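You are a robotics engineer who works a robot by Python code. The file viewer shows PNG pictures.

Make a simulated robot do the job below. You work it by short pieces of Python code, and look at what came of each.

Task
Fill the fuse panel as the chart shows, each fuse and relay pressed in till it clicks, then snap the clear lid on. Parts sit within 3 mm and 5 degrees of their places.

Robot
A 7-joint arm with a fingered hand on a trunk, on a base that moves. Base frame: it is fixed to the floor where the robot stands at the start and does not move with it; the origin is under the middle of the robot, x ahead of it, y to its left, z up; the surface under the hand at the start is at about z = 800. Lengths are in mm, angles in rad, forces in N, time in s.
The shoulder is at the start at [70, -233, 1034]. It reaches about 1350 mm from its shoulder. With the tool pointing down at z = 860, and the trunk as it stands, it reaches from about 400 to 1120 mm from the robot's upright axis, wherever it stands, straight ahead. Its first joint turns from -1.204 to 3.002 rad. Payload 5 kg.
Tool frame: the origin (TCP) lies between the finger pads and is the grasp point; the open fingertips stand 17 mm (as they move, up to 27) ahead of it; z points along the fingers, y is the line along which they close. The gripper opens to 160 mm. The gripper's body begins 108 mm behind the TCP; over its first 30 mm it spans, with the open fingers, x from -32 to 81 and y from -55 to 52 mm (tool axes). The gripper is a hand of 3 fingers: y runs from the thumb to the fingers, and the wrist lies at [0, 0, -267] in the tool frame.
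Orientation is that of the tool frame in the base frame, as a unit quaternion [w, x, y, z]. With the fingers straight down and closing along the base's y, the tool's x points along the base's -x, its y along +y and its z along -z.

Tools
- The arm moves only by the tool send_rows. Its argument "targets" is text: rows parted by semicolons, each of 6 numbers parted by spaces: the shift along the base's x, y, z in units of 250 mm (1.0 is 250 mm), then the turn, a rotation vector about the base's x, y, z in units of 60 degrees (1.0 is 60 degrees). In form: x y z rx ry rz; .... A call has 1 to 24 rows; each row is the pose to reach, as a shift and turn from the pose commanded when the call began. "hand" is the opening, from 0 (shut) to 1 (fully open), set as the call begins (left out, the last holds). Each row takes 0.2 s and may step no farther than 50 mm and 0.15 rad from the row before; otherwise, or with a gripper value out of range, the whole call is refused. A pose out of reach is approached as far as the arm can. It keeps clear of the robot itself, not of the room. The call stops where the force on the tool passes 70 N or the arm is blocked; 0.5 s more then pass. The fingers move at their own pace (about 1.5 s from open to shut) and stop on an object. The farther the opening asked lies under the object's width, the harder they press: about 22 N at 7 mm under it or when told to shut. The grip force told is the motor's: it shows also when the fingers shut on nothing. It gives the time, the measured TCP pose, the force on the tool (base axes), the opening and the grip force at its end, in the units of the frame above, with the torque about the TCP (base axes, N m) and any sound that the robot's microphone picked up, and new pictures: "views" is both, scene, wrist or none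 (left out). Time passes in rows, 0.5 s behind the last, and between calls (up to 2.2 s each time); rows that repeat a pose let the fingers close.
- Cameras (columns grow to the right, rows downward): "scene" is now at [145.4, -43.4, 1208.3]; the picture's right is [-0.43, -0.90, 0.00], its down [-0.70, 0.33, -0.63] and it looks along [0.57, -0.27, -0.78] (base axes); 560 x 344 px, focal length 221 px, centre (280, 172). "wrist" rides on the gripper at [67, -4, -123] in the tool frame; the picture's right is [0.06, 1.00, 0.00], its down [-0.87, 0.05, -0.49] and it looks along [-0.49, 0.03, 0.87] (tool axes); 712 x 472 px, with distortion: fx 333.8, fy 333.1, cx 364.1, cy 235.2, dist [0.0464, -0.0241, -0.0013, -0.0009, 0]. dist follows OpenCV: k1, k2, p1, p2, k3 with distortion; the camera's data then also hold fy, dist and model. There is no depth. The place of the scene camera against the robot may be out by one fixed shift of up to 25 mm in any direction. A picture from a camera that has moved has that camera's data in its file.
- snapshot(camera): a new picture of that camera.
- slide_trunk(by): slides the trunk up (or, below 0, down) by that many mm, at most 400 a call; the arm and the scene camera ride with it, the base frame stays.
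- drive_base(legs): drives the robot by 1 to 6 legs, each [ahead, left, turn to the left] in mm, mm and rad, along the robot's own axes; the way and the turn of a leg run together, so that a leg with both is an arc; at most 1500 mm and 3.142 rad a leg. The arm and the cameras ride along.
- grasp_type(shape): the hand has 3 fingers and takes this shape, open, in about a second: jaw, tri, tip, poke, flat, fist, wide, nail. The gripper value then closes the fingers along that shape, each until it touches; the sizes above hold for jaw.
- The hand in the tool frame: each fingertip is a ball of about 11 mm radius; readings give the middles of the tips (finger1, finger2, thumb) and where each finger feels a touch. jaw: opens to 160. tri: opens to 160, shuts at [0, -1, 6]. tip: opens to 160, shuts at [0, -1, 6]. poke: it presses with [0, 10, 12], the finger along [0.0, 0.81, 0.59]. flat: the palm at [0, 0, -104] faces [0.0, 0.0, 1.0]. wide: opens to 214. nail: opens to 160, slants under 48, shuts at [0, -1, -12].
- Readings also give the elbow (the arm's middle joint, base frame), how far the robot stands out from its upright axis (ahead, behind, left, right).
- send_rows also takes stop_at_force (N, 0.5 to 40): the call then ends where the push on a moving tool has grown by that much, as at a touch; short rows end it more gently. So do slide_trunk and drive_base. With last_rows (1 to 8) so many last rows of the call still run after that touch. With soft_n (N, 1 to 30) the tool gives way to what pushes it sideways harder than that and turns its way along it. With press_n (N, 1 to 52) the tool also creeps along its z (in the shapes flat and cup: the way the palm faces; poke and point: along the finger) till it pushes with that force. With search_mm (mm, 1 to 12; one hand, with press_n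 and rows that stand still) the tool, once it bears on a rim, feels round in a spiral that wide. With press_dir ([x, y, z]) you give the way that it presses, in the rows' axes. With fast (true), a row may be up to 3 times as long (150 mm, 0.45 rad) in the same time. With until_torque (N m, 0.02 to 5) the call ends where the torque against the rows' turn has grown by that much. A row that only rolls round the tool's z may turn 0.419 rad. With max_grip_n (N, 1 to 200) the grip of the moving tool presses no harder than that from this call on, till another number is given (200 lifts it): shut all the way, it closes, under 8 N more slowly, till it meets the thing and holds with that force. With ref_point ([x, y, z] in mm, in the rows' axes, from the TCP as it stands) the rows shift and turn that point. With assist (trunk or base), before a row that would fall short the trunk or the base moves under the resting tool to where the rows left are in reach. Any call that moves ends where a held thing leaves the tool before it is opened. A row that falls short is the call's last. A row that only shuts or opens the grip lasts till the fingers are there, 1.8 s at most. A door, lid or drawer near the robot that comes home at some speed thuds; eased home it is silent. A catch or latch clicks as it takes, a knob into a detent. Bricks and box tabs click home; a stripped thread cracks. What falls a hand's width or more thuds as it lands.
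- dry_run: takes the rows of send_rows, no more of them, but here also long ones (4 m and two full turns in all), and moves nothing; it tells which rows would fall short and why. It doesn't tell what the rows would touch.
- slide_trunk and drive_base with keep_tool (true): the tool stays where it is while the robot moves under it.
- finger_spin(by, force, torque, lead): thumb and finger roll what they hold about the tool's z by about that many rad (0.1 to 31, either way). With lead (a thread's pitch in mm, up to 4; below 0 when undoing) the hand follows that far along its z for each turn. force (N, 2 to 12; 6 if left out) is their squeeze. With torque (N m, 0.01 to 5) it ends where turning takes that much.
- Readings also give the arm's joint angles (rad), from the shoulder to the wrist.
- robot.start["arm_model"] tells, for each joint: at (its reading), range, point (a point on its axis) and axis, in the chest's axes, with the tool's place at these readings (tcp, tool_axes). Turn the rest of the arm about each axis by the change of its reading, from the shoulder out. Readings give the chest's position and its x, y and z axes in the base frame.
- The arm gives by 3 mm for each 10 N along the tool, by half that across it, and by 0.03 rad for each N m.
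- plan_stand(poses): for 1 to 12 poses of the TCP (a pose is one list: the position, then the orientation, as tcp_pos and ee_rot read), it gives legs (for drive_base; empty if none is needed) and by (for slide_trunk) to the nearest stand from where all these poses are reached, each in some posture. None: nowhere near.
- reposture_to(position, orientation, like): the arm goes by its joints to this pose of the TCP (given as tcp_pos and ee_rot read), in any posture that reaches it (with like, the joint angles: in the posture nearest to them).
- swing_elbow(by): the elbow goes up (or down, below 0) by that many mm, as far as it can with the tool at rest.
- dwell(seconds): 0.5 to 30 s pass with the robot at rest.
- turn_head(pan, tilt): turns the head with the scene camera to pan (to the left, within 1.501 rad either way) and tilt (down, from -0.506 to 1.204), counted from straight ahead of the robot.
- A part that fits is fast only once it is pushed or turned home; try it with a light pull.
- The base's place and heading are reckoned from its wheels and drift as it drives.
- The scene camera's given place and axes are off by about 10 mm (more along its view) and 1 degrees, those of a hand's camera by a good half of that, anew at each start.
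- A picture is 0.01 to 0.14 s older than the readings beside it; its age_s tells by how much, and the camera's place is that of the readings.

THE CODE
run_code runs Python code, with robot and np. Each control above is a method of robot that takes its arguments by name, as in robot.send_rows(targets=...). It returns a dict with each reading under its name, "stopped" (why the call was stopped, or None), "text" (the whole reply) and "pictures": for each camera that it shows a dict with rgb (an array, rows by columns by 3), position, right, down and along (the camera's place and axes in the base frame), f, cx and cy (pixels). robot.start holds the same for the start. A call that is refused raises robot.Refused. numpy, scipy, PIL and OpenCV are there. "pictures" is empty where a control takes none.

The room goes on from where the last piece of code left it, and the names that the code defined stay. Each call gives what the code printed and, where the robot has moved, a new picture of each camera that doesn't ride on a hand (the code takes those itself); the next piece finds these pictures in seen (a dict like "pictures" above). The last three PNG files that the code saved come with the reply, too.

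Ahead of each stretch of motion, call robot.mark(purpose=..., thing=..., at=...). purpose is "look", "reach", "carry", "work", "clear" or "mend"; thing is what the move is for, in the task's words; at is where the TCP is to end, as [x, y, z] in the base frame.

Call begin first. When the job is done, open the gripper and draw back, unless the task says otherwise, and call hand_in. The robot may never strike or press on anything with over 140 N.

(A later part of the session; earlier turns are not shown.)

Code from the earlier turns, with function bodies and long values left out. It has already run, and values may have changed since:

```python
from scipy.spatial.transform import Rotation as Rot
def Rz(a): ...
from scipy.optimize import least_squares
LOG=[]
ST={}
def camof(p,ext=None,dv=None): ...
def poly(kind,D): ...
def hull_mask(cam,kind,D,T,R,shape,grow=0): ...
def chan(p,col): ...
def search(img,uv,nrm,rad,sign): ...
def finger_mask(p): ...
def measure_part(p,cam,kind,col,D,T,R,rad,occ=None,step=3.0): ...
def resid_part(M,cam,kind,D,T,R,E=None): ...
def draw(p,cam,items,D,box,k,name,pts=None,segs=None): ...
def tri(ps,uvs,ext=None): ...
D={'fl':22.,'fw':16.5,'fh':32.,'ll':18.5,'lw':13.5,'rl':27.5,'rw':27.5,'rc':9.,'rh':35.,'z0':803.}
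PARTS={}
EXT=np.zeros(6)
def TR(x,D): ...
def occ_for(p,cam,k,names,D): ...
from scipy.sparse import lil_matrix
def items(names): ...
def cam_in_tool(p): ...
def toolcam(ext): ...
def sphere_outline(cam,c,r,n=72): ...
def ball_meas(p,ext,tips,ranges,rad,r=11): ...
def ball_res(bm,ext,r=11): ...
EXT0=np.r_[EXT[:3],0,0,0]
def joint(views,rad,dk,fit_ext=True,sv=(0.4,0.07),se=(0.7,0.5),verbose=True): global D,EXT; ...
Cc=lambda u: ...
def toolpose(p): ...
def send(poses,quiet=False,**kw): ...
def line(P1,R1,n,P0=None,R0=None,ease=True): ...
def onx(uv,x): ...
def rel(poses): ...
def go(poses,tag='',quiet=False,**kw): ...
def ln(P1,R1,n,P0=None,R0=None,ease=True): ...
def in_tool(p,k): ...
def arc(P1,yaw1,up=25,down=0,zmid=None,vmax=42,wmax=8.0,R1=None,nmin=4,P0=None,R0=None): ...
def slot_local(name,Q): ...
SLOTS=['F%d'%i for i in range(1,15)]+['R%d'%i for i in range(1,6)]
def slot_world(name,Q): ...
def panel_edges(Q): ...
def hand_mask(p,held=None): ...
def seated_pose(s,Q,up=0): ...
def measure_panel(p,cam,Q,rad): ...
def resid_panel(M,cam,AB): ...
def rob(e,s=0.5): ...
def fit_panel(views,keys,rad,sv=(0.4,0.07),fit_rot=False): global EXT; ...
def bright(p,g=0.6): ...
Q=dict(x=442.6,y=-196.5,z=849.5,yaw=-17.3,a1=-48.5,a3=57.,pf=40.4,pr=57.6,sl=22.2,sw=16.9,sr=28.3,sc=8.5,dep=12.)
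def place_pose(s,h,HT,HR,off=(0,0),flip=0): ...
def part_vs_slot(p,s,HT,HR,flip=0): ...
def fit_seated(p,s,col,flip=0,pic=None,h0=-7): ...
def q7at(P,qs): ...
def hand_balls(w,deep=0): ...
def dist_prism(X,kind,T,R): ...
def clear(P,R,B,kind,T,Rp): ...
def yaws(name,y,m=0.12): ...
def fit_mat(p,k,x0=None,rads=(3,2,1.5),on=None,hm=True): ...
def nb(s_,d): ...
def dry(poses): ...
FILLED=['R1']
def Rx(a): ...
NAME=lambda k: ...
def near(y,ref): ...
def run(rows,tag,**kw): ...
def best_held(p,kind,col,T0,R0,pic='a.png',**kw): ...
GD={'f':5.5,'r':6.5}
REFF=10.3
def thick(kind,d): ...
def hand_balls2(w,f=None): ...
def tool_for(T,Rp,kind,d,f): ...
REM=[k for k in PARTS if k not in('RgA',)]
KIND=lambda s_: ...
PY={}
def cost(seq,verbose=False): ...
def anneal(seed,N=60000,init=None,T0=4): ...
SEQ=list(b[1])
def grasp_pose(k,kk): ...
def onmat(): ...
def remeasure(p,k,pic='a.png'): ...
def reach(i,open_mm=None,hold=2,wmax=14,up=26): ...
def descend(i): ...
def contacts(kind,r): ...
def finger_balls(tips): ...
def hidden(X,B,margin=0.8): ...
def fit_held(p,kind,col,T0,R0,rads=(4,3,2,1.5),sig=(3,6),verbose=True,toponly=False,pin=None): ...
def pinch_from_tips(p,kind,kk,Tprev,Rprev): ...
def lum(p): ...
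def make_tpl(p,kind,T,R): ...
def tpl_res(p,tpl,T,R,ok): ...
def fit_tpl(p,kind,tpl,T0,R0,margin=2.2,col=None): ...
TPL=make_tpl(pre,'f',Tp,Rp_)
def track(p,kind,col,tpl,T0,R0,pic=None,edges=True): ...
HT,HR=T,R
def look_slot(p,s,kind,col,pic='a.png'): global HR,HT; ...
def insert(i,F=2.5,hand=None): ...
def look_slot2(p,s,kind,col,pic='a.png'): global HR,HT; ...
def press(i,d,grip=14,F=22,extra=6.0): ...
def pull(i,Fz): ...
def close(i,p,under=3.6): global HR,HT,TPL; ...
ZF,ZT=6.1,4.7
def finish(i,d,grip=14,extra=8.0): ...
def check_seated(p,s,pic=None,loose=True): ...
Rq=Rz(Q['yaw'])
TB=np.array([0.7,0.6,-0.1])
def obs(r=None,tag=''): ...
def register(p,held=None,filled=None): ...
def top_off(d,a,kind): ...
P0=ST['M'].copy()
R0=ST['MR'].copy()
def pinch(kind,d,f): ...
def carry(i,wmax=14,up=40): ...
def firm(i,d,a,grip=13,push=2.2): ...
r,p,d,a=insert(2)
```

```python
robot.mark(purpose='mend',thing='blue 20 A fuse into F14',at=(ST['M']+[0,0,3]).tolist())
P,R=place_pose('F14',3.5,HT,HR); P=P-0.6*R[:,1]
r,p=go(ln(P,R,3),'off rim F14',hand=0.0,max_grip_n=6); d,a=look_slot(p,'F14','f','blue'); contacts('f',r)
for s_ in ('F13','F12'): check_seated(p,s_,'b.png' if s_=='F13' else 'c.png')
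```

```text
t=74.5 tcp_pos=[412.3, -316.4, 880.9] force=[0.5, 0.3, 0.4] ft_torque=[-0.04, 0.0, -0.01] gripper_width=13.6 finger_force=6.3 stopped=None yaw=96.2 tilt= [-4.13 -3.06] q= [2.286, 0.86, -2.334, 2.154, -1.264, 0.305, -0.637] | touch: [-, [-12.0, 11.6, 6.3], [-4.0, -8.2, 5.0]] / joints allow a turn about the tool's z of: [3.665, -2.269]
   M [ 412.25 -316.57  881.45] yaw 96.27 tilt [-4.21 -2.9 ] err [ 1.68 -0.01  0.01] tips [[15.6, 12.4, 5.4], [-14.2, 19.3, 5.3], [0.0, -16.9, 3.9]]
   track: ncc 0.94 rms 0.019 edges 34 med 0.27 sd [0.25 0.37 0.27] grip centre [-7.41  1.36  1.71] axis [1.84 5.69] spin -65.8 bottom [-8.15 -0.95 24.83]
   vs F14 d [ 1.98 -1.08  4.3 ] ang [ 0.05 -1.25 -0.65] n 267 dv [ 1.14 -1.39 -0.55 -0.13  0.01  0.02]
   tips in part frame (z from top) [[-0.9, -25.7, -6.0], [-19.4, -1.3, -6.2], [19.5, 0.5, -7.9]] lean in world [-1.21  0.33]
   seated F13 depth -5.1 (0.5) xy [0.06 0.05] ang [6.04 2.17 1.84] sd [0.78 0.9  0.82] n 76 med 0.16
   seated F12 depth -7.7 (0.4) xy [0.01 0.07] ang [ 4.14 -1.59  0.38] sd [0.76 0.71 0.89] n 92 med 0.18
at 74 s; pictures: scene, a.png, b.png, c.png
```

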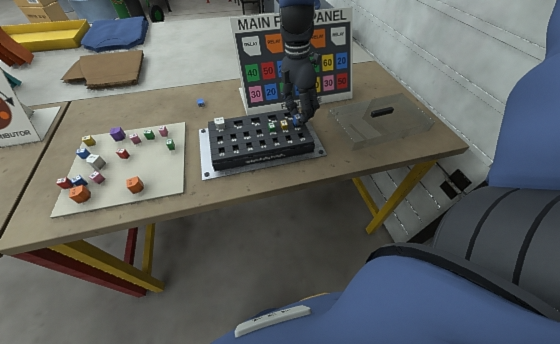

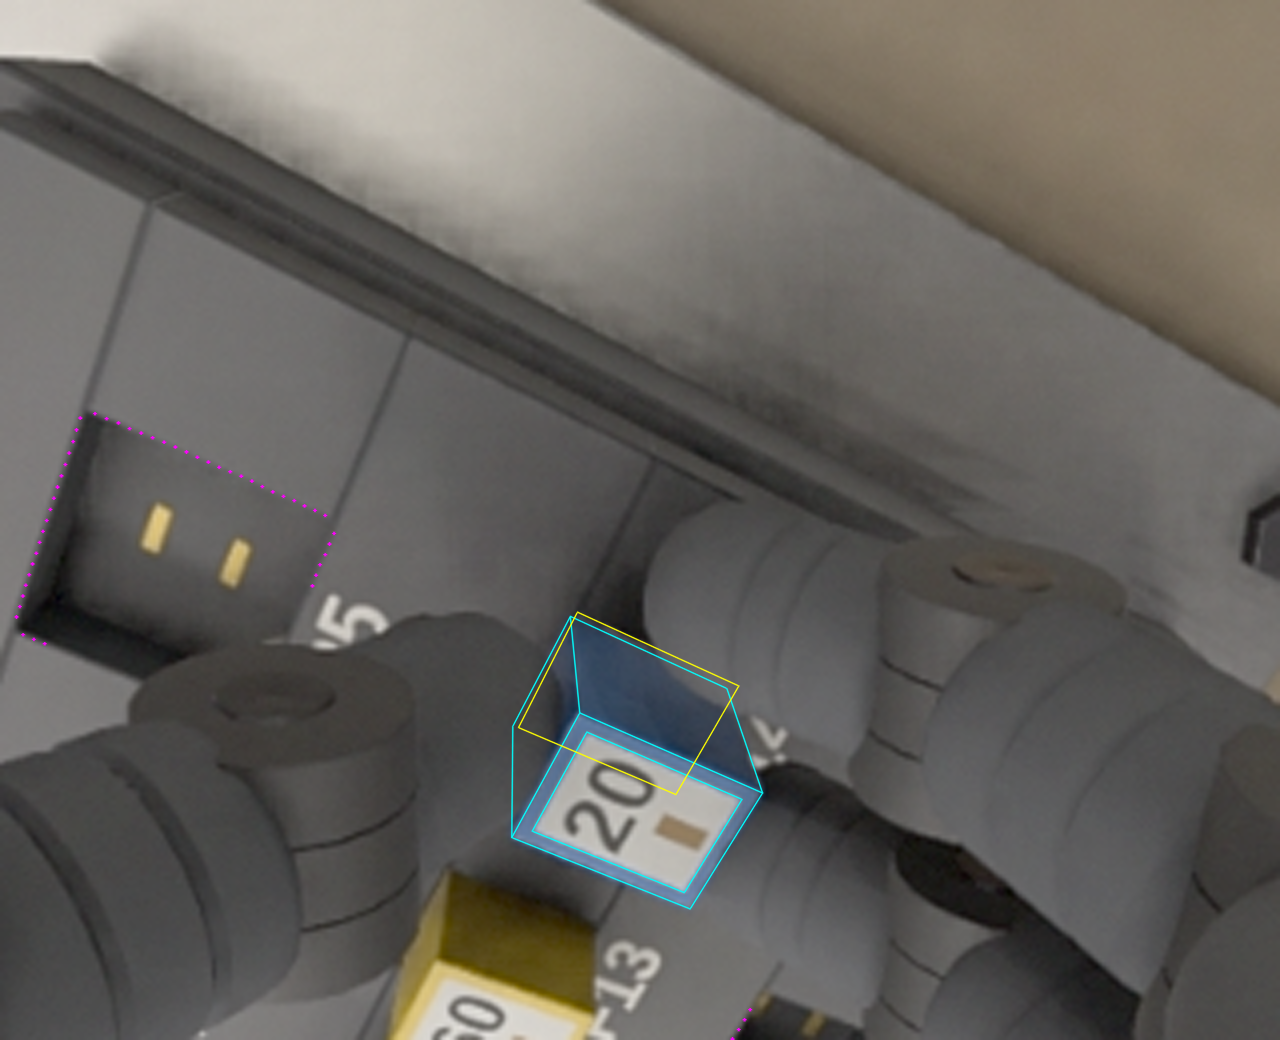

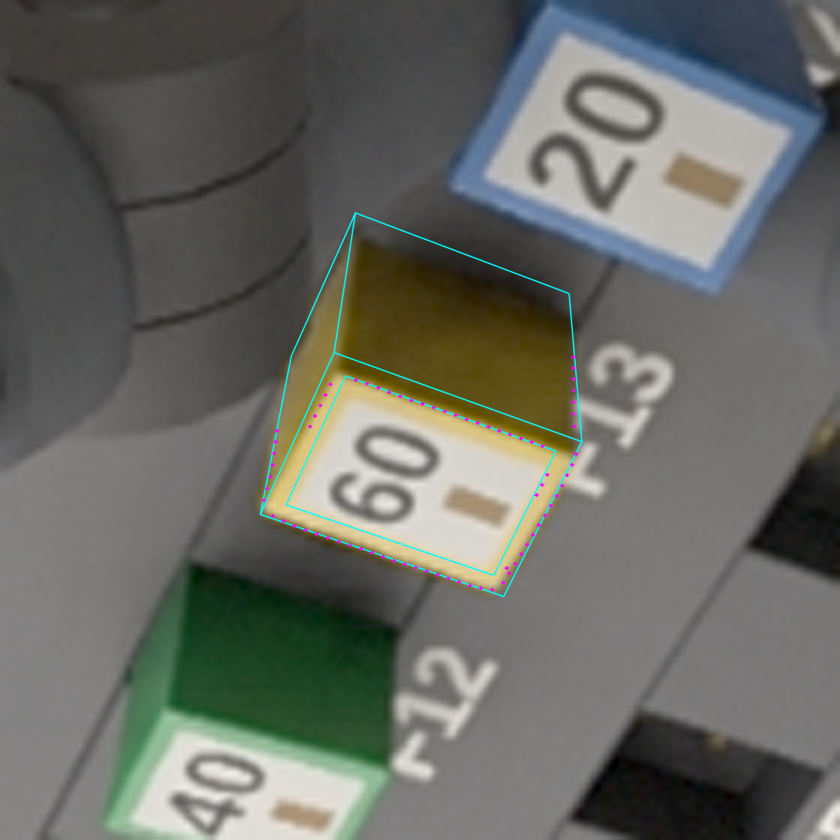

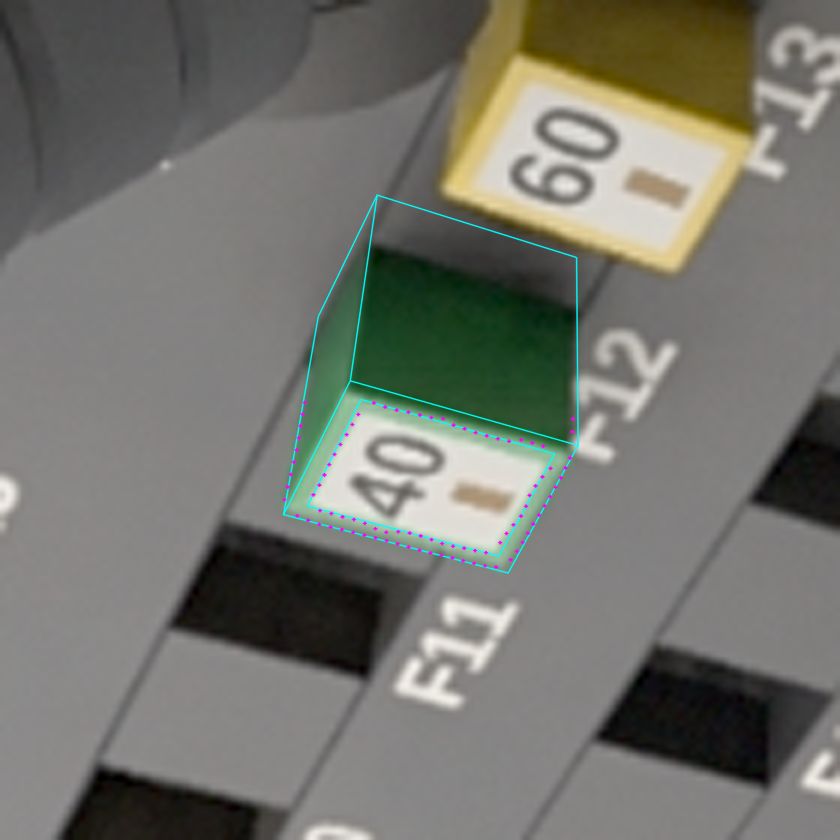

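```python
def shift_to(d,h,a=None):
    "target pose: the part's bottom on the slot's axis at height h, the tool's attitude kept"
    return ST['M']+Rq@np.array([-d[0],-d[1],h-d[2]]),ST['MR'].copy()
P,R=shift_to(d,2.2); M0=ST['M'].copy(); dprev=d.copy()
r,p=go([(P,R)]*2,'centre F14'); d,a=look_slot(p,'F14','f','blue'); print('asked',Rq.T@(P-M0),'moved',Rq.T@(ST['M']-M0),'part moved',d-dprev)
```

```text
t=75.0 tcp_pos=[410.7, -313.8, 878.5] force=[-0.2, 0.6, -0.7] ft_torque=[-0.01, 0.0, 0.03] gripper_width=13.6 finger_force=5.9 stopped=None yaw=96.1 tilt= [-4.13 -3.06] q= [2.283, 0.86, -2.332, 2.159, -1.262, 0.3, -0.63] | touch: [-, [-11.6, 11.1, 6.0], [-3.8, -7.9, 4.9]] / joints allow a turn about the tool's z of: [3.665, -2.269]
   M [ 410.07 -314.35  878.13] yaw 96.20 tilt [-4.23 -2.84] err [ 0.34  2.   -1.29] tips [[14.7, 11.7, 5.2], [-14.2, 19.3, 5.3], [0.0, -16.9, 3.9]]
   track: ncc 0.99 rms 0.019 edges 29 med 0.28 sd [0.28 0.39 0.32] grip centre [-7.47  1.35  1.81] axis [1.92 5.72] spin -65.8 bottom [-8.25 -0.97 24.91]
   vs F14 d [0.02 0.3  1.44] ang [ 0.13 -1.25 -0.7 ] n 266 dv [ 0.54 -1.43 -1.32 -0.06  0.03 -0.01]
asked [-1.98  1.08 -2.1 ] moved [-1.94  1.29 -2.76] part moved [-1.96  1.38 -2.85]
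at 75 s; pictures: scene, a.png
```

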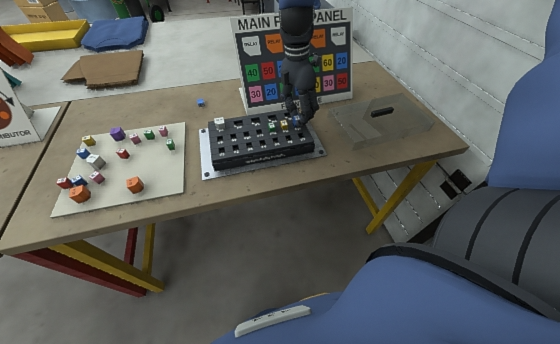

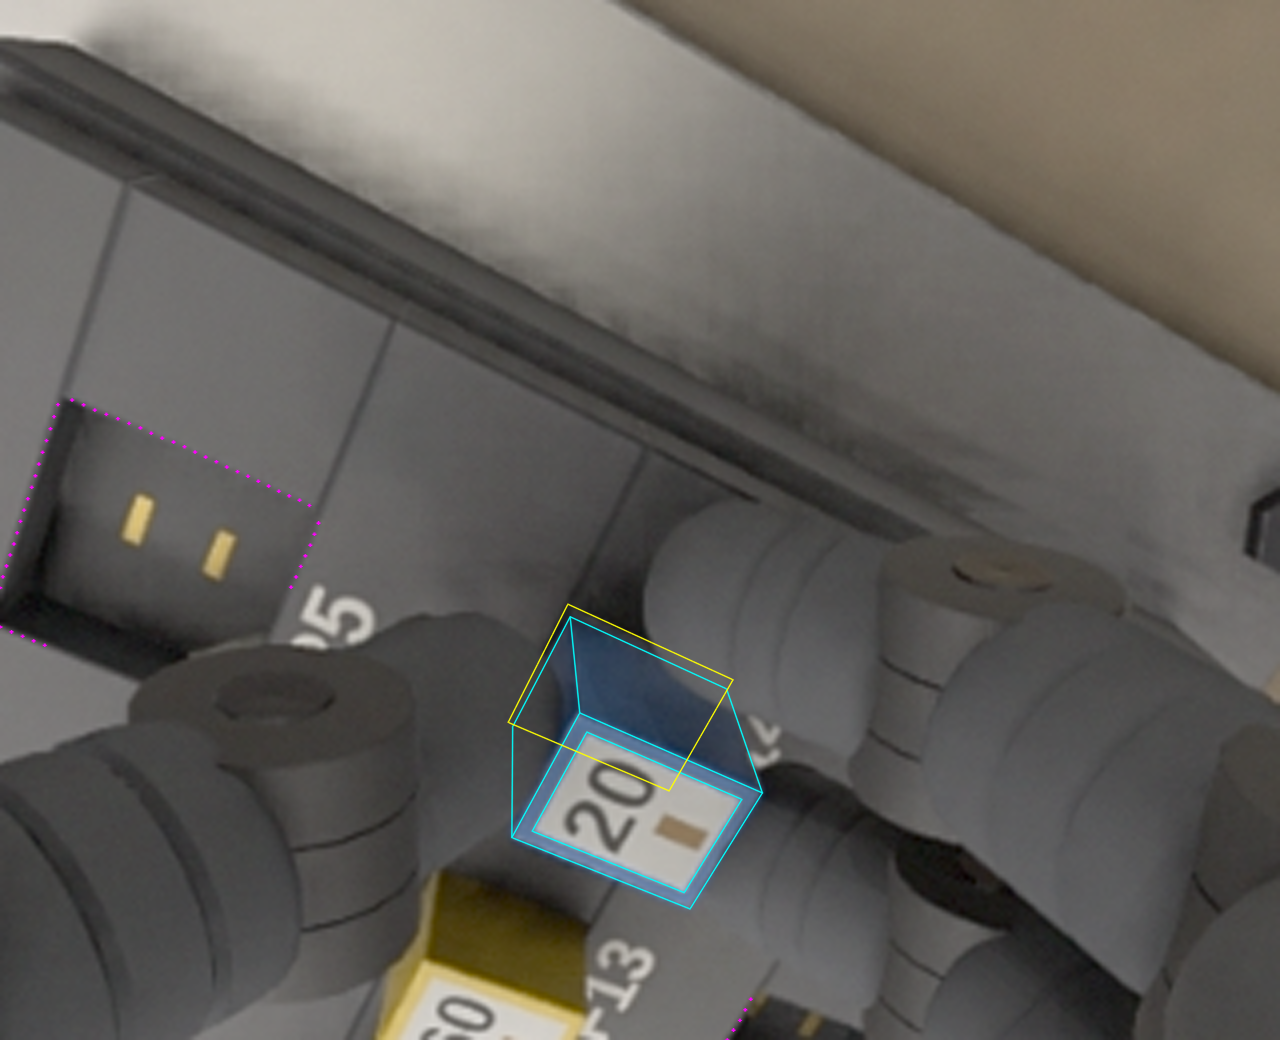

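```python
def sink(i,d,bias=(0,0),F=2.5):
    k,s_,kk=SEQ[i]; o=PARTS[k]; P,R=shift_to(d-[bias[0],bias[1],0],0); h0=d[2]
    robot.mark(purpose='work',thing='%s into %s'%(NAME(k),s_),at=(P-[0,0,10]).tolist())
    hs=[max(h0-2.5,min(h0,1.8)),0,-2.5,-5] if h0>2.5 else [h0-1,-2,-5]
    r,p=go([(P+[0,0,h],R) for h in hs],'in '+s_,stop_at_force=F); d,a=look_slot2(p,s_,o['kind'],o['col']); return r,p,d,a
r,p,d,a=sink(2,d,(0,-0.25)); contacts('f',r)
```

```text
t=76.3 tcp_pos=[411.6, -315.0, 874.8] force=[-0.3, 0.0, 0.3] ft_torque=[-0.01, 0.03, 0.01] gripper_width=13.5 finger_force=6.0 stopped=stopped in row 3: the force on the tool changed by as much as was asked; the commanded pose now lies on the row's line, as far along as the tool got yaw=96.1 tilt= [-4.3 -2.9] q= [2.274, 0.862, -2.332, 2.157, -1.258, 0.293, -0.632] | touch: [-, [-12.4, 11.9, 6.5], [-3.8, -8.0, 5.0]] / joints allow a turn about the tool's z of: [3.665, -2.269] / stopped in row 3: the force on the tool changed by as much as was asked; the commanded pose now lies on the row's line, as far along as the tool got
   M [ 411.32 -315.31  874.82] yaw 96.13 tilt [-4.27 -2.86] err [1.67 1.37 2.51] tips [[14.7, 11.7, 5.2], [-14.2, 19.3, 5.3], [0.0, -16.9, 3.9]]
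   track: ncc 0.96 rms 0.018 edges 0 med 0.00 sd [0.35 0.43 0.47] grip centre [-7.38  1.4   1.85] axis [3.97 5.54] spin -65.8 bottom [-8.99 -0.84 24.92]
   vs F14 d [-0.32  0.33 -2.98] ang [ 1.93 -0.22 -0.7 ] n 258 dv [ 1.63 -1.5  -0.   -0.08  0.06 -0.08]
   tips in part frame (z from top) [[-0.6, -24.6, -5.0], [-19.3, -1.3, -6.4], [19.6, 0.4, -7.5]] lean in world [-0.79 -1.78]
at 76 s; pictures: scene, a.png
```

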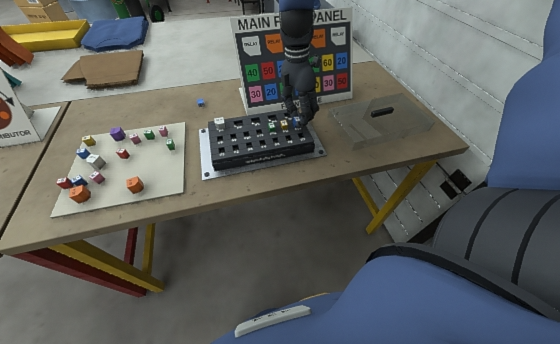

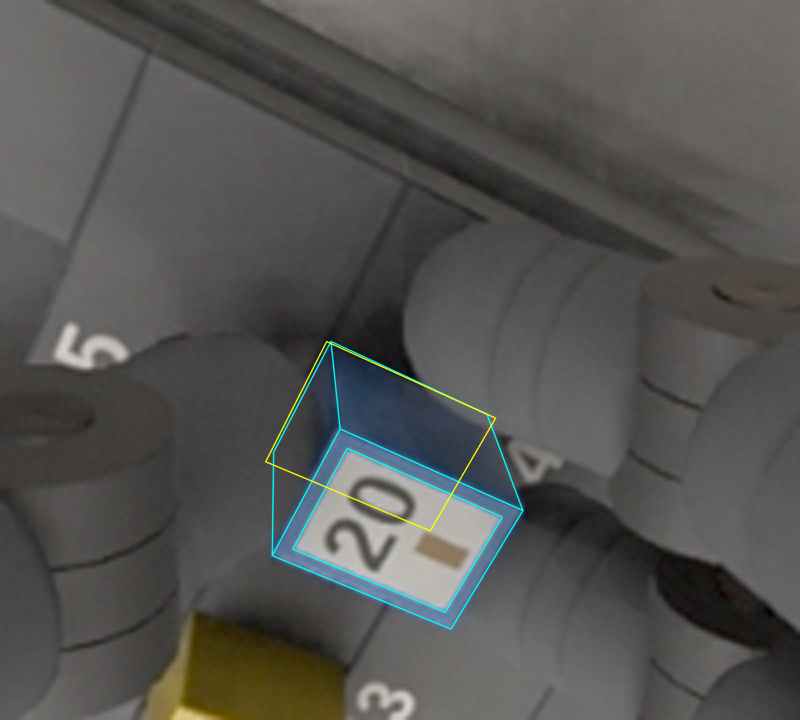

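```python
for q in [q for q in LOG if q['tag'] in ('grip bA','carry bA','off rim F14','centre F14')]:
    print(q['tag']); T0,R0_,_=pinch('f',90,-1); track(q,'f','blue',TPL,HT if 'F14' in q['tag'] else T0,HR if 'F14' in q['tag'] else R0_,edges=False)
robot.mark(purpose='mend',thing='blue 20 A fuse in F14 (pinch it higher)',at=(ST['M']+[0,0,3]).tolist())
w=pinch('f',90,-1)[2]; P0=ST['M'].copy(); R0=ST['MR'].copy(); to=top_off(d,a,'f'); print(to)
P1=P0+[0,0,3.2]-Rq@np.r_[to,0]-0.6*R0[:,1]
r,p=go([(P0,R0),(P0,R0),(P1,R0)],'loosen F14',hand=(w+5)/160); HT=HT+[0,0,3]; d,a=look_slot2(p,'F14','f','blue'); contacts('f',r)
```

```text
grip bA
   track: ncc 0.93 rms 0.024 edges 0 med 0.00 sd [0.38 0.38 0.4 ] grip centre [-7.45  1.63  4.77] axis [-2.09  5.84] spin -65.7 bottom [-6.6  -0.74 27.87]
carry bA
   track: ncc 0.97 rms 0.021 edges 0 med 0.00 sd [0.36 0.39 0.42] grip centre [-7.38  0.61  5.92] axis [-0.72  3.54] spin -67.1 bottom [-7.08 -0.83 29.11]
off rim F14
   track: ncc 0.95 rms 0.018 edges 0 med 0.00 sd [0.36 0.4  0.44] grip centre [-7.47  1.36  1.82] axis [1.9  5.66] spin -65.8 bottom [-8.24 -0.94 24.93]
centre F14
   track: ncc 0.95 rms 0.019 edges 0 med 0.00 sd [0.36 0.41 0.44] grip centre [-7.48  1.36  1.84] axis [1.89 5.67] spin -65.8 bottom [-8.25 -0.94 24.95]
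[-0.42 -0.59]
t=78.0 tcp_pos=[413.5, -312.9, 877.4] force=[-1.0, 0.6, 0.1] ft_torque=[0.0, -0.01, 0.01] gripper_width=22.2 finger_force=0.0 stopped=None yaw=96.1 tilt= [-4.22 -2.98] q= [2.278, 0.86, -2.33, 2.155, -1.262, 0.298, -0.634] | joints allow a turn about the tool's z of: [3.665, -2.269]
   M [ 412.81 -314.8   878.37] yaw 96.11 tilt [-4.24 -2.94] err [1.89 1.45 0.87] tips [[15.1, 21.1, 6.0], [-15.2, 21.7, 5.7], [-0.5, -22.1, 5.0]]
   track: ncc 0.91 rms 0.021 edges 0 med 0.00 sd [0.28 0.39 0.47] grip centre [-7.3   1.4   4.92] axis [5.18 2.74] spin -66.2 bottom [-9.4   0.29 28.04]
   vs F14 d [-0.37  0.6  -2.52] ang [ 1.89  2.76 -0.59] n 263 dv [ 1.82 -1.89 -0.1  -0.11  0.04 -0.11]
   tips in part frame (z from top) [[-9.0, -28.4, -2.3], [-21.8, -1.0, -4.7], [24.2, 3.2, -4.8]] lean in world [ 2.06 -2.63]
at 78 s; pictures: scene, a.png
```

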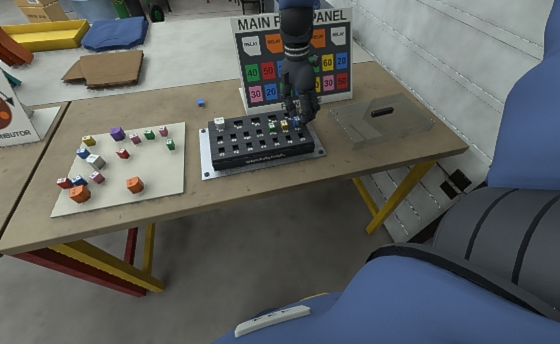

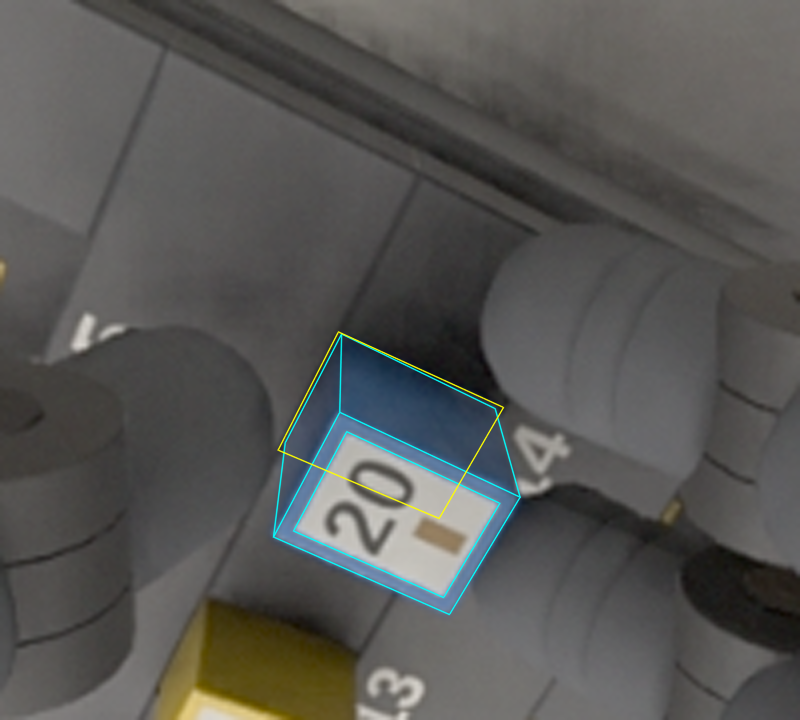

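```python
PV=[q for q in LOG if 'dv' in q and ('held' in q) and q['tag'] not in ('upright F12','carry bC')]
def refit(PV,keys,sv=(0.6,0.08)):
    global EXT
    Ms=[measure_panel(p,camof(p,EXT,p['dv']),Q,1.5) for p in PV]; nk=len(keys); nv=len(PV); E0=EXT.copy()
    def f(x):
        AB=panel_edges({**Q,**dict(zip(keys,x[:nk]))}); r=[]; ex=E0+x[nk:nk+6]
        for i,(p,M) in enumerate(zip(PV,Ms)):
            dv=x[nk+6+6*i:nk+12+6*i]; r+=[rob(resid_panel(M,camof(p,ex,dv),AB)),dv/np.repeat(sv,3)]
        return np.concatenate(r+[x[nk:nk+6]/np.repeat([0.7,0.15],3)])
    x0=np.r_[[Q[k] for k in keys],np.zeros(6),np.concatenate([p['dv'] for p in PV])]; S=lil_matrix((len(f(x0)),len(x0)),dtype=int); a=0
    for i,M in enumerate(Ms):
        S[a:a+len(M),:nk+6]=1; S[a:a+len(M)+6,nk+6+6*i:nk+12+6*i]=1; a+=len(M)+6
    S[a:,nk:nk+6]=1
    from scipy.optimize._numdiff import approx_derivative, group_columns
    grp=group_columns(S); x=x0.copy()
    for it in range(8):
        J=approx_derivative(f,x,method='2-point',abs_step=1e-4,sparsity=(S,grp)).toarray(); r_=f(x); H=J.T@J; dx=-np.linalg.solve(H+1e-3*np.eye(len(x)),J.T@r_)
        st=1
        while (f(x+st*dx)**2).sum()>(r_**2).sum() and st>0.05: st/=2
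        x+=st*dx
    sd=np.sqrt(np.diag(np.linalg.inv(H)))
    print('cost',(f(x0)**2).sum().round(1),'->',(f(x)**2).sum().round(1),'n',a); print(dict(zip(keys,x[:nk].round(2).tolist()))); print('dEXT',x[nk:nk+6],'sd',sd[nk:nk+6],'cam in tool',toolcam(E0+x[nk:nk+6])[0])
    for i,p in enumerate(PV): print('%-12s'%p['tag'],len(Ms[i]),p['dv'],'->',x[nk+6+6*i:nk+12+6*i])
    return x,E0
kk_=['x','y','z','yaw','a1','a3','pf','pr','sl','sw','sr']; print(Q,EXT)
xr,E0=refit(PV,kk_)
```

```text
{'x': 443.1554896685586, 'y': -194.90696015619338, 'z': 852.0888426695356, 'yaw': -17.10794734322914, 'a1': -48.861974513235154, 'a3': 55.771703849308786, 'pf': 39.91561139684894, 'pr': 55.922401804074575, 'sl': 22.660445236692127, 'sw': 17.212077922233064, 'sr': 28.713287585231647, 'sc': 8.586713603439135, 'dep': 10.0} [ 4.02  2.31  0.99  0.14 -0.19 -0.7 ]
cost 804.6 -> 565.2 n 7265
{'x': 443.09, 'y': -194.28, 'z': 852.13, 'yaw': -17.09, 'a1': -48.89, 'a3': 55.83, 'pf': 39.88, 'pr': 55.87, 'sl': 22.71, 'sw': 17.34, 'sr': 28.91}
dEXT [ 0.72 -0.57 -0.17 -0.11  0.05 -0.04] sd [0.3  0.44 0.62 0.03 0.05 0.08] cam in tool [  65.07    0.74 -123.33]
over panel   544 [ 0.12 -0.08  0.1  -0.    0.05  0.01] -> [-0.16 -0.12 -0.01  0.01  0.04  0.03]
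hover R1     465 [ 0.21  0.43  0.18 -0.06 -0.01  0.03] -> [-0.08  0.44  0.1  -0.04 -0.02  0.03]
in R1        427 [ 0.12 -0.79 -0.31 -0.   -0.01  0.02] -> [-0.11 -0.77 -0.38  0.01 -0.04  0.02]
press R1     415 [ 0.04  0.04  0.19 -0.09 -0.08  0.05] -> [-0.22  0.15  0.17 -0.05 -0.11  0.07]
pull R1      415 [-0.42 -0.09 -0.61 -0.05 -0.12  0.01] -> [-0.68 -0.01 -0.67 -0.02 -0.14  0.03]
carry yA     277 [ 0.05  0.67  0.79 -0.09  0.01  0.01] -> [ 0.01  1.05  0.96 -0.07 -0.03  0.03]
in F13       272 [ 1.4  -0.57 -0.06 -0.01  0.12 -0.06] -> [ 1.43 -0.23  0.12 -0.01  0.06 -0.05]
press F13    299 [ 0.56 -0.97  0.21 -0.01  0.02  0.05] -> [ 0.55 -0.64  0.41 -0.02 -0.03  0.06]
press more   300 [-0.19 -0.4  -0.77  0.01  0.03 -0.06] -> [-0.23  0.   -0.61  0.02 -0.01 -0.05]
pull F13     290 [ 0.27 -0.56 -0.06 -0.06  0.01  0.04] -> [ 0.24 -0.23  0.14 -0.06 -0.04  0.05]
carry gA     345 [ 0.79 -0.53  0.12 -0.05  0.13 -0.03] -> [ 0.64  0.34  0.45  0.    0.05 -0.04]
in F12       377 [-0.84  0.15  0.34 -0.09  0.02 -0.05] -> [-1.05  1.15  0.69  0.01 -0.04 -0.05]
press F12    358 [-0.16 -0.45  0.43 -0.09  0.03  0.1 ] -> [-0.36  0.47  0.76 -0.01 -0.03  0.1 ]
pull F12     352 [-0.57 -1.15 -0.06 -0.05  0.05 -0.05] -> [-0.78 -0.25  0.26  0.03 -0.   -0.06]
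rest F12     352 [ 1.16 -1.32 -2.52 -0.04  0.13 -0.01] -> [ 0.98 -0.28 -2.16  0.07  0.06 -0.02]
carry bA     307 [ 0.97 -1.22 -0.14 -0.14  0.01  0.02] -> [-0.02 -0.11  0.17 -0.01  0.01  0.03]
in F14       290 [ 0.39 -0.47  0.03 -0.08  0.09 -0.08] -> [-0.58  0.59  0.31  0.03  0.08 -0.07]
off rim F14  267 [ 1.14 -1.39 -0.55 -0.13  0.01  0.02] -> [ 0.1  -0.33 -0.25 -0.02  0.02  0.02]
centre F14   266 [ 0.54 -1.43 -1.32 -0.06  0.03 -0.01] -> [-0.48 -0.4  -0.99  0.04  0.03 -0.01]
in F14       258 [ 1.63 -1.5  -0.   -0.08  0.06 -0.08] -> [ 0.59 -0.43  0.26  0.03  0.08 -0.06]
loosen F14   263 [ 1.82 -1.89 -0.1  -0.11  0.04 -0.11] -> [ 0.76 -0.8   0.15  0.01  0.06 -0.09]
at 78 s; pictures: none, as the robot has not moved
```

```python
Q.update(zip(kk_,map(float,xr[:len(kk_)]))); EXT=E0+xr[len(kk_):len(kk_)+6]; EXT0[:3]=EXT[:3]
for i,q in enumerate(PV): q['dv']=xr[len(kk_)+6+6*i:len(kk_)+12+6*i]
Rq=Rz(Q['yaw']); SW={s_:slot_world(s_,Q) for s_ in SLOTS}
p=obs(None,'loose F14'); d,a=look_slot2(p,'F14','f','blue',None); contacts('f',r)
# where the pinch centre will settle under 13 N, and where the upright fuse's grip point is
g=np.array([0,0,D['fh']-GD['f']]); target=SW['F14']+[0,0,d[2]+g[2]]; cexp=np.array([-7.45,2.7,(HT+HR@g)[2]])
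P1=target-ST['MR']@cexp; P1[2]=ST['M'][2]; R0=ST['MR'].copy(); print(Rq.T@(P1-ST['M']))
robot.mark(purpose='work',thing='blue 20 A fuse into F14',at=(P1-[0,0,7]).tolist())
r,p=go([(P1,R0)]*3+[(P1-[0,0,h],R0) for h in (2.5,5.5)],'firm F14',hand=0.0,max_grip_n=13); d,a=look_slot2(p,'F14','f','blue'); contacts('f',r); print(top_off(d,a,'f'))
```

```text
track: ncc 0.94 rms 0.020 edges 0 med 0.00 sd [0.3  0.4  0.48] grip centre [-6.94  2.23  4.93] axis [5.3  2.62] spin -66.3 bottom [-9.09  1.16 28.04]
   vs F14 d [-0.28  0.42 -2.46] ang [ 1.86  2.89 -0.53] n 265 dv [ 0.75 -0.87  0.18 -0.01  0.06 -0.1 ]
   tips in part frame (z from top) [[-8.4, -27.7, -2.4], [-21.2, -0.3, -4.8], [24.9, 3.8, -4.8]] lean in world [ 2.21 -2.63]
[-0.25  0.06  0.  ]
t=79.8 tcp_pos=[412.4, -314.4, 873.3] force=[0.6, 1.5, 2.7] ft_torque=[0.02, 0.03, 0.01] gripper_width=10.4 finger_force=13.6 stopped=None yaw=96.2 tilt= [-4.22 -2.98] q= [2.269, 0.86, -2.33, 2.155, -1.258, 0.291, -0.634] | touch: [-, [-11.8, 15.9, 6.3], [-4.6, -6.1, 4.6]] / joints allow a turn about the tool's z of: [3.665, -2.269]
   M [ 412.14 -314.91  873.38] yaw 96.18 tilt [-4.26 -2.85] err [0.36 0.58 0.99] tips [[15.2, 3.2, 3.6], [-15.2, 21.7, 5.7], [-0.9, -14.8, 3.7]]
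   track: ncc 0.95 rms 0.025 edges 0 med 0.00 sd [0.37 0.43 0.48] grip centre [-6.96  4.67  1.11] axis [3.21 7.99] spin -65.2 bottom [-8.26  1.42 24.08]
   vs F14 d [-0.24  0.42 -2.9 ] ang [ 2.16 -2.8  -1.11] n 266 dv [ 0.05 -0.01 -0.07  0.01  0.07 -0.06]
   tips in part frame (z from top) [[10.3, -19.8, -5.6], [-19.3, 0.0, -6.8], [19.8, 2.1, -9.1]] lean in world [-3.32 -1.21]
[-1.58 -0.61]
at 80 s; pictures: scene, a.png
```

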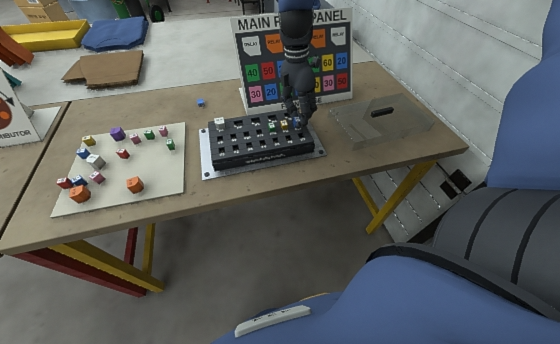

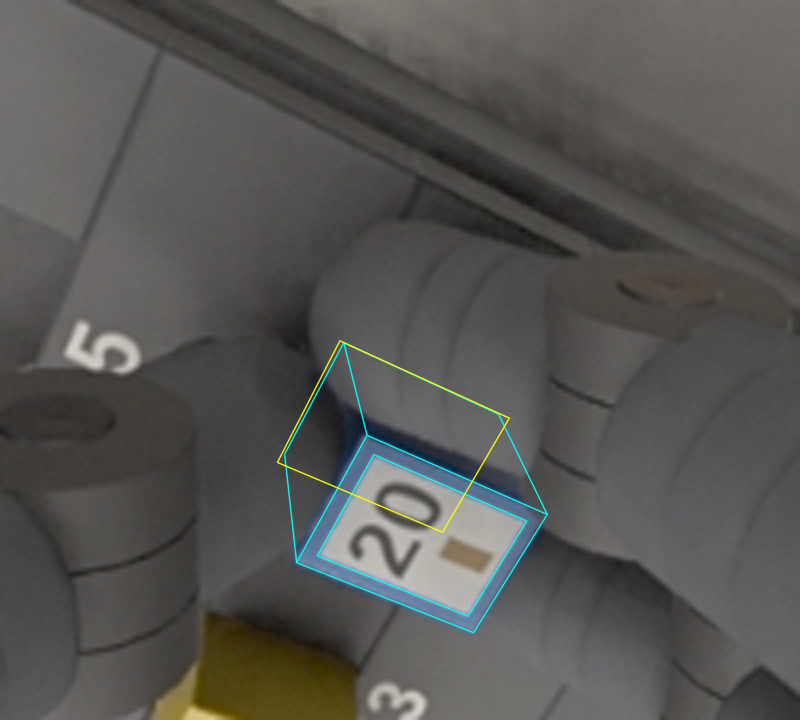

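```python
robot.mark(purpose='mend',thing='blue 20 A fuse in F14 (pinch it higher)',at=(ST['M']+[0,0,4]).tolist())
P0=ST['M'].copy(); R0=ST['MR'].copy(); target=SW['F14']+[0,0,-2.5+g[2]]
P1=target-R0@np.array([-7.45,0.5,5.4]); print(Rq.T@(P1-P0))
r,p=go([(P0,R0),(P0,R0),(P1,R0)],'loosen F14',hand=(w+6)/160); HT=HT+[0,-2,4]; d,a=look_slot2(p,'F14','f','blue',None); contacts('f',r)
r,p=go([(ST['M'].copy(),ST['MR'].copy())],'regrip F14',hand=0.0,max_grip_n=13); d,a=look_slot2(p,'F14','f','blue'); contacts('f',r); print(top_off(d,a,'f'))
```

```text
[-1.99 -1.34  5.08]
t=81.3 tcp_pos=[408.3, -314.1, 876.0] force=[-0.2, 0.0, -0.2] ft_torque=[0.0, -0.02, -0.02] gripper_width=21.6 finger_force=0.1 stopped=None yaw=96.1 tilt= [-4.14 -2.89] q= [2.276, 0.867, -2.327, 2.162, -1.264, 0.293, -0.63] | joints allow a turn about the tool's z of: [3.665, -2.269]
   M [ 407.89 -315.35  875.99] yaw 96.13 tilt [-4.2  -2.89] err [-1.75  0.35 -2.52] tips [[15.5, 21.1, 6.1], [-14.8, 22.0, 6.7], [-0.5, -23.4, 4.8]]
   track: ncc 0.95 rms 0.024 edges 0 med 0.00 sd [0.29 0.35 0.44] grip centre [-7.2   0.81  3.88] axis [4.43 7.39] spin -65.7 bottom [-9.   -2.19 26.85]
   vs F14 d [-0.36  0.57 -2.82] ang [ 3.05 -1.89 -0.74] n 267 dv [-0.53 -0.22 -0.83 -0.01  0.02 -0.09]
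   tips in part frame (z from top) [[-9.3, -29.0, -2.0], [-22.6, -1.9, -4.8], [24.6, 3.5, -7.7]] lean in world [-2.72 -2.34]
t=82.2 tcp_pos=[408.6, -314.6, 876.2] force=[-0.6, -0.7, 0.2] ft_torque=[-0.02, 0.01, 0.02] gripper_width=13.4 finger_force=4.2 stopped=None yaw=96.1 tilt= [-4.3 -2.9] q= [2.278, 0.866, -2.328, 2.162, -1.265, 0.295, -0.632] | mean force: [-0.13, 0.14, -0.3] / touch: [-, [-10.7, 10.6, 6.4], -] / joints allow a turn about the tool's z of: [3.665, -2.269]
   M [ 408.12 -315.84  876.19] yaw 96.13 tilt [-4.26 -2.93] err [-0.39 -0.04 -0.42] tips [[15.4, 9.7, 6.0], [-14.8, 19.5, 5.9], [0.2, -20.5, 4.9]]
   track: ncc 0.95 rms 0.024 edges 0 med 0.00 sd [0.32 0.4  0.49] grip centre [-7.29  0.14  3.52] axis [5.17 5.56] spin -65.8 bottom [-9.38 -2.12 26.55]
   vs F14 d [-0.28  0.48 -2.38] ang [ 2.93  0.14 -0.77] n 262 dv [-0.48 -0.22 -0.79 -0.01  0.02 -0.09]
   tips in part frame (z from top) [[0.4, -24.7, -3.7], [-20.8, -1.2, -5.4], [21.8, 1.3, -6.9]] lean in world [-0.74 -2.83]
[-0.22 -0.92]
at 82 s; pictures: scene, a.png
```

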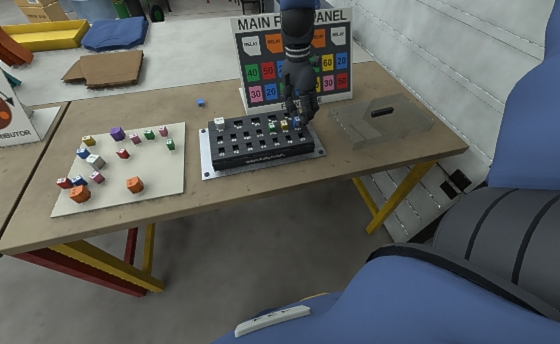

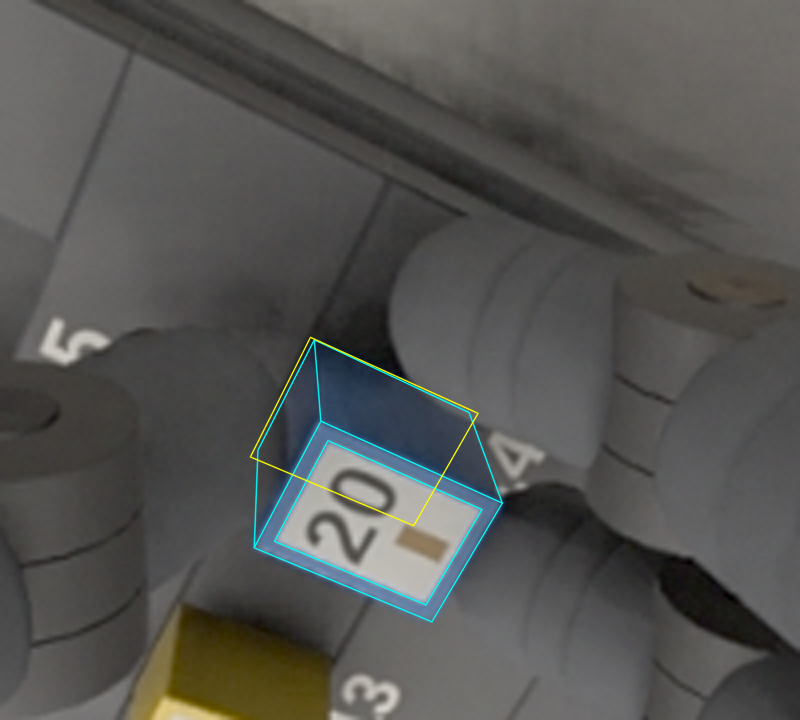

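```python
P0=ST['M'].copy(); R0=ST['MR'].copy(); to=top_off(d,a,'f'); sh=-2.3*R0[:,1]-Rq@np.r_[0.8*to,0]; sh[2]=0
robot.mark(purpose='work',thing='blue 20 A fuse into F14',at=(P0-[0,0,7]).tolist())
r,p=go([(P0+[0,0,2.0],R0),(P0+[0,0,2.0]+sh*0.5,R0),(P0+[0,0,2.0]+sh,R0)],'regrip F14'); d,a=look_slot2(p,'F14','f','blue'); contacts('f',r); print(top_off(d,a,'f'))
```

```text
t=83.2 tcp_pos=[412.1, -314.3, 879.3] force=[0.0, -1.2, 0.4] ft_torque=[-0.01, 0.05, -0.02] gripper_width=11.5 finger_force=13.4 stopped=None yaw=96.1 tilt= [-4.3 -2.9] q= [2.278, 0.86, -2.323, 2.155, -1.267, 0.3, -0.632] | touch: [-, [-11.7, 13.5, 5.4], [-4.0, -8.3, 4.9]] / joints allow a turn about the tool's z of: [3.665, -2.269]
   M [ 411.3  -315.14  879.41] yaw 96.22 tilt [-4.24 -2.97] err [-0.05  0.24  0.66] tips [[15.1, 1.5, 1.8], [-14.9, 19.8, 7.4], [-0.3, -15.9, 3.5]]
   track: ncc 0.95 rms 0.019 edges 0 med 0.00 sd [0.4  0.42 0.47] grip centre [-6.9   2.75  2.36] axis [1.33 9.82] spin -64.4 bottom [-7.44 -1.23 25.25]
   vs F14 d [2.18 0.91 2.03] ang [ 1.18 -5.29 -1.72] n 272 dv [-0.58  0.39 -0.12 -0.05  0.03 -0.01]
   tips in part frame (z from top) [[10.6, -19.3, -3.3], [-19.4, -0.4, -6.4], [19.3, 1.7, -8.4]] lean in world [-5.39  0.51]
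[-0.36  0.34]
at 83 s; pictures: scene, a.png
```

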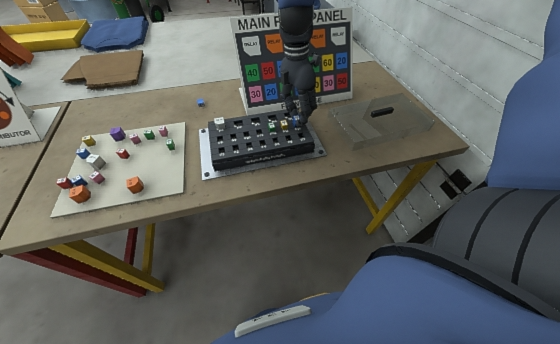

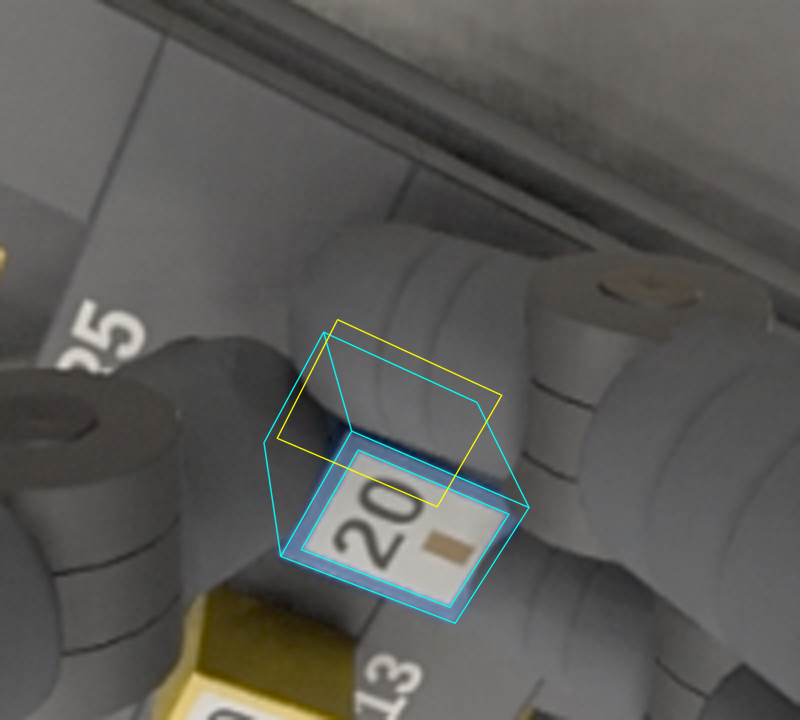

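```python
robot.mark(purpose='mend',thing='blue 20 A fuse back into F14',at=(ST['M']-[0,0,5]).tolist())
P,R=shift_to(d-[0,0.1,0],0)
r,p=go([(P+[0,0,h],R) for h in (2.2,2.0,0,-2,-4.5)],'in F14',stop_at_force=2.5); d,a=look_slot2(p,'F14','f','blue'); contacts('f',r); print(top_off(d,a,'f'))
```

```text
t=84.8 tcp_pos=[410.6, -313.9, 876.4] force=[0.1, -0.7, 0.0] ft_torque=[0.0, 0.0, 0.0] gripper_width=9.1 finger_force=13.1 stopped=stopped in row 5: the force on the tool changed by as much as was asked; the commanded pose now lies on the row's line, as far along as the tool got yaw=96.2 tilt= [-4.3  -2.91] q= [2.272, 0.864, -2.321, 2.161, -1.267, 0.295, -0.628] | touch: [-, [-12.6, 13.0, 4.5], [-4.4, -8.2, 5.0]] / joints allow a turn about the tool's z of: [3.665, -2.269] / stopped in row 5: the force on the tool changed by as much as was asked; the commanded pose now lies on the row's line, as far along as the tool got
   M [ 410.48 -314.1   876.27] yaw 96.15 tilt [-4.2  -2.94] err [1.05 0.67 3.08] tips [[15.1, 1.5, 1.8], [-15.4, 20.3, 5.7], [0.5, -15.8, 4.1]]
   track: ncc 0.96 rms 0.019 edges 0 med 0.00 sd [0.42 0.46 0.48] grip centre [-6.95  2.44  3.08] axis [0.84 8.15] spin -65.0 bottom [-7.29 -0.86 26.08]
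   vs F14 d [ 0.06  0.14 -1.85] ang [ 0.02 -3.97 -1.29] n 269 dv [ 0.47 -0.18 -0.43 -0.02  0.08 -0.06]
   tips in part frame (z from top) [[10.3, -19.5, -2.7], [-19.9, 0.1, -4.4], [19.4, 0.7, -7.7]] lean in world [-3.79  1.19]
[-1.84  0.13]
at 85 s; pictures: scene, a.png
```

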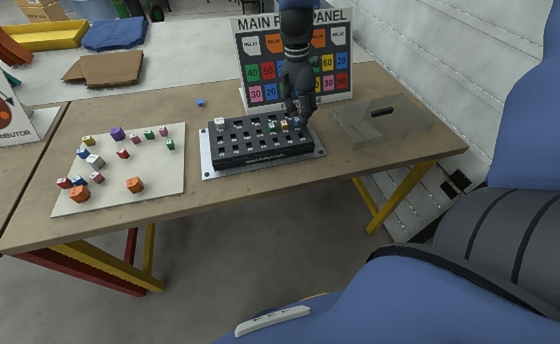

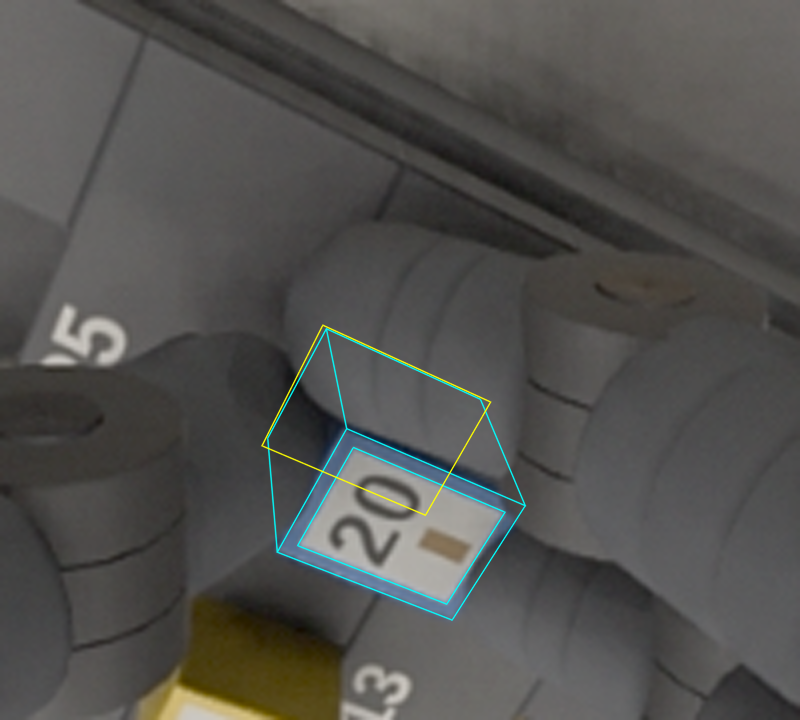

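```python
robot.mark(purpose='work',thing='blue 20 A fuse into F14',at=(ST['M']-[0,0,8]).tolist())
P0=ST['M'].copy(); R0=ST['MR'].copy(); to=top_off(d,a,'f'); sh=-Rq@np.r_[1.0*to,0]
r,p=go([(P0+sh*f-[0,0,h],R0) for f,h in ((0.5,2),(1,4.5),(1,7))],'firm F14'); d,a=look_slot2(p,'F14','f','blue'); contacts('f',r); print(top_off(d,a,'f'))
```

```text
t=85.6 tcp_pos=[413.3, -313.1, 870.7] force=[-1.0, -0.6, 7.3] ft_torque=[0.02, 0.07, 0.08] gripper_width=9.6 finger_force=13.5 stopped=None yaw=96.2 tilt= [-4.3  -2.91] q= [2.26, 0.862, -2.321, 2.155, -1.264, 0.288, -0.634] | touch: [-, [-11.2, 12.7, 5.1], [-3.9, -8.0, 5.0]] / joints allow a turn about the tool's z of: [3.665, -2.269]
   M [ 412.01 -314.28  871.58] yaw 96.22 tilt [-4.31 -2.96] err [0.39 0.9  1.95] tips [[14.9, 0.4, 1.2], [-15.4, 20.3, 5.7], [0.5, -15.8, 4.1]]
   track: ncc 0.94 rms 0.018 edges 0 med 0.00 sd [0.43 0.45 0.52] grip centre [-7.    2.4   2.06] axis [1.61 4.42] spin -65.2 bottom [-7.65  0.61 25.22]
   vs F14 d [-0.14  0.24 -5.72] ang [-0.83 -0.14 -1.29] n 265 dv [ 0.73 -0.2  -0.23 -0.05  0.05 -0.07]
   tips in part frame (z from top) [[11.0, -19.0, -2.9], [-20.0, -0.0, -6.7], [19.5, 0.6, -7.4]] lean in world [0.12 0.83]
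[-0.2   0.63]
at 86 s; pictures: scene, a.png
```

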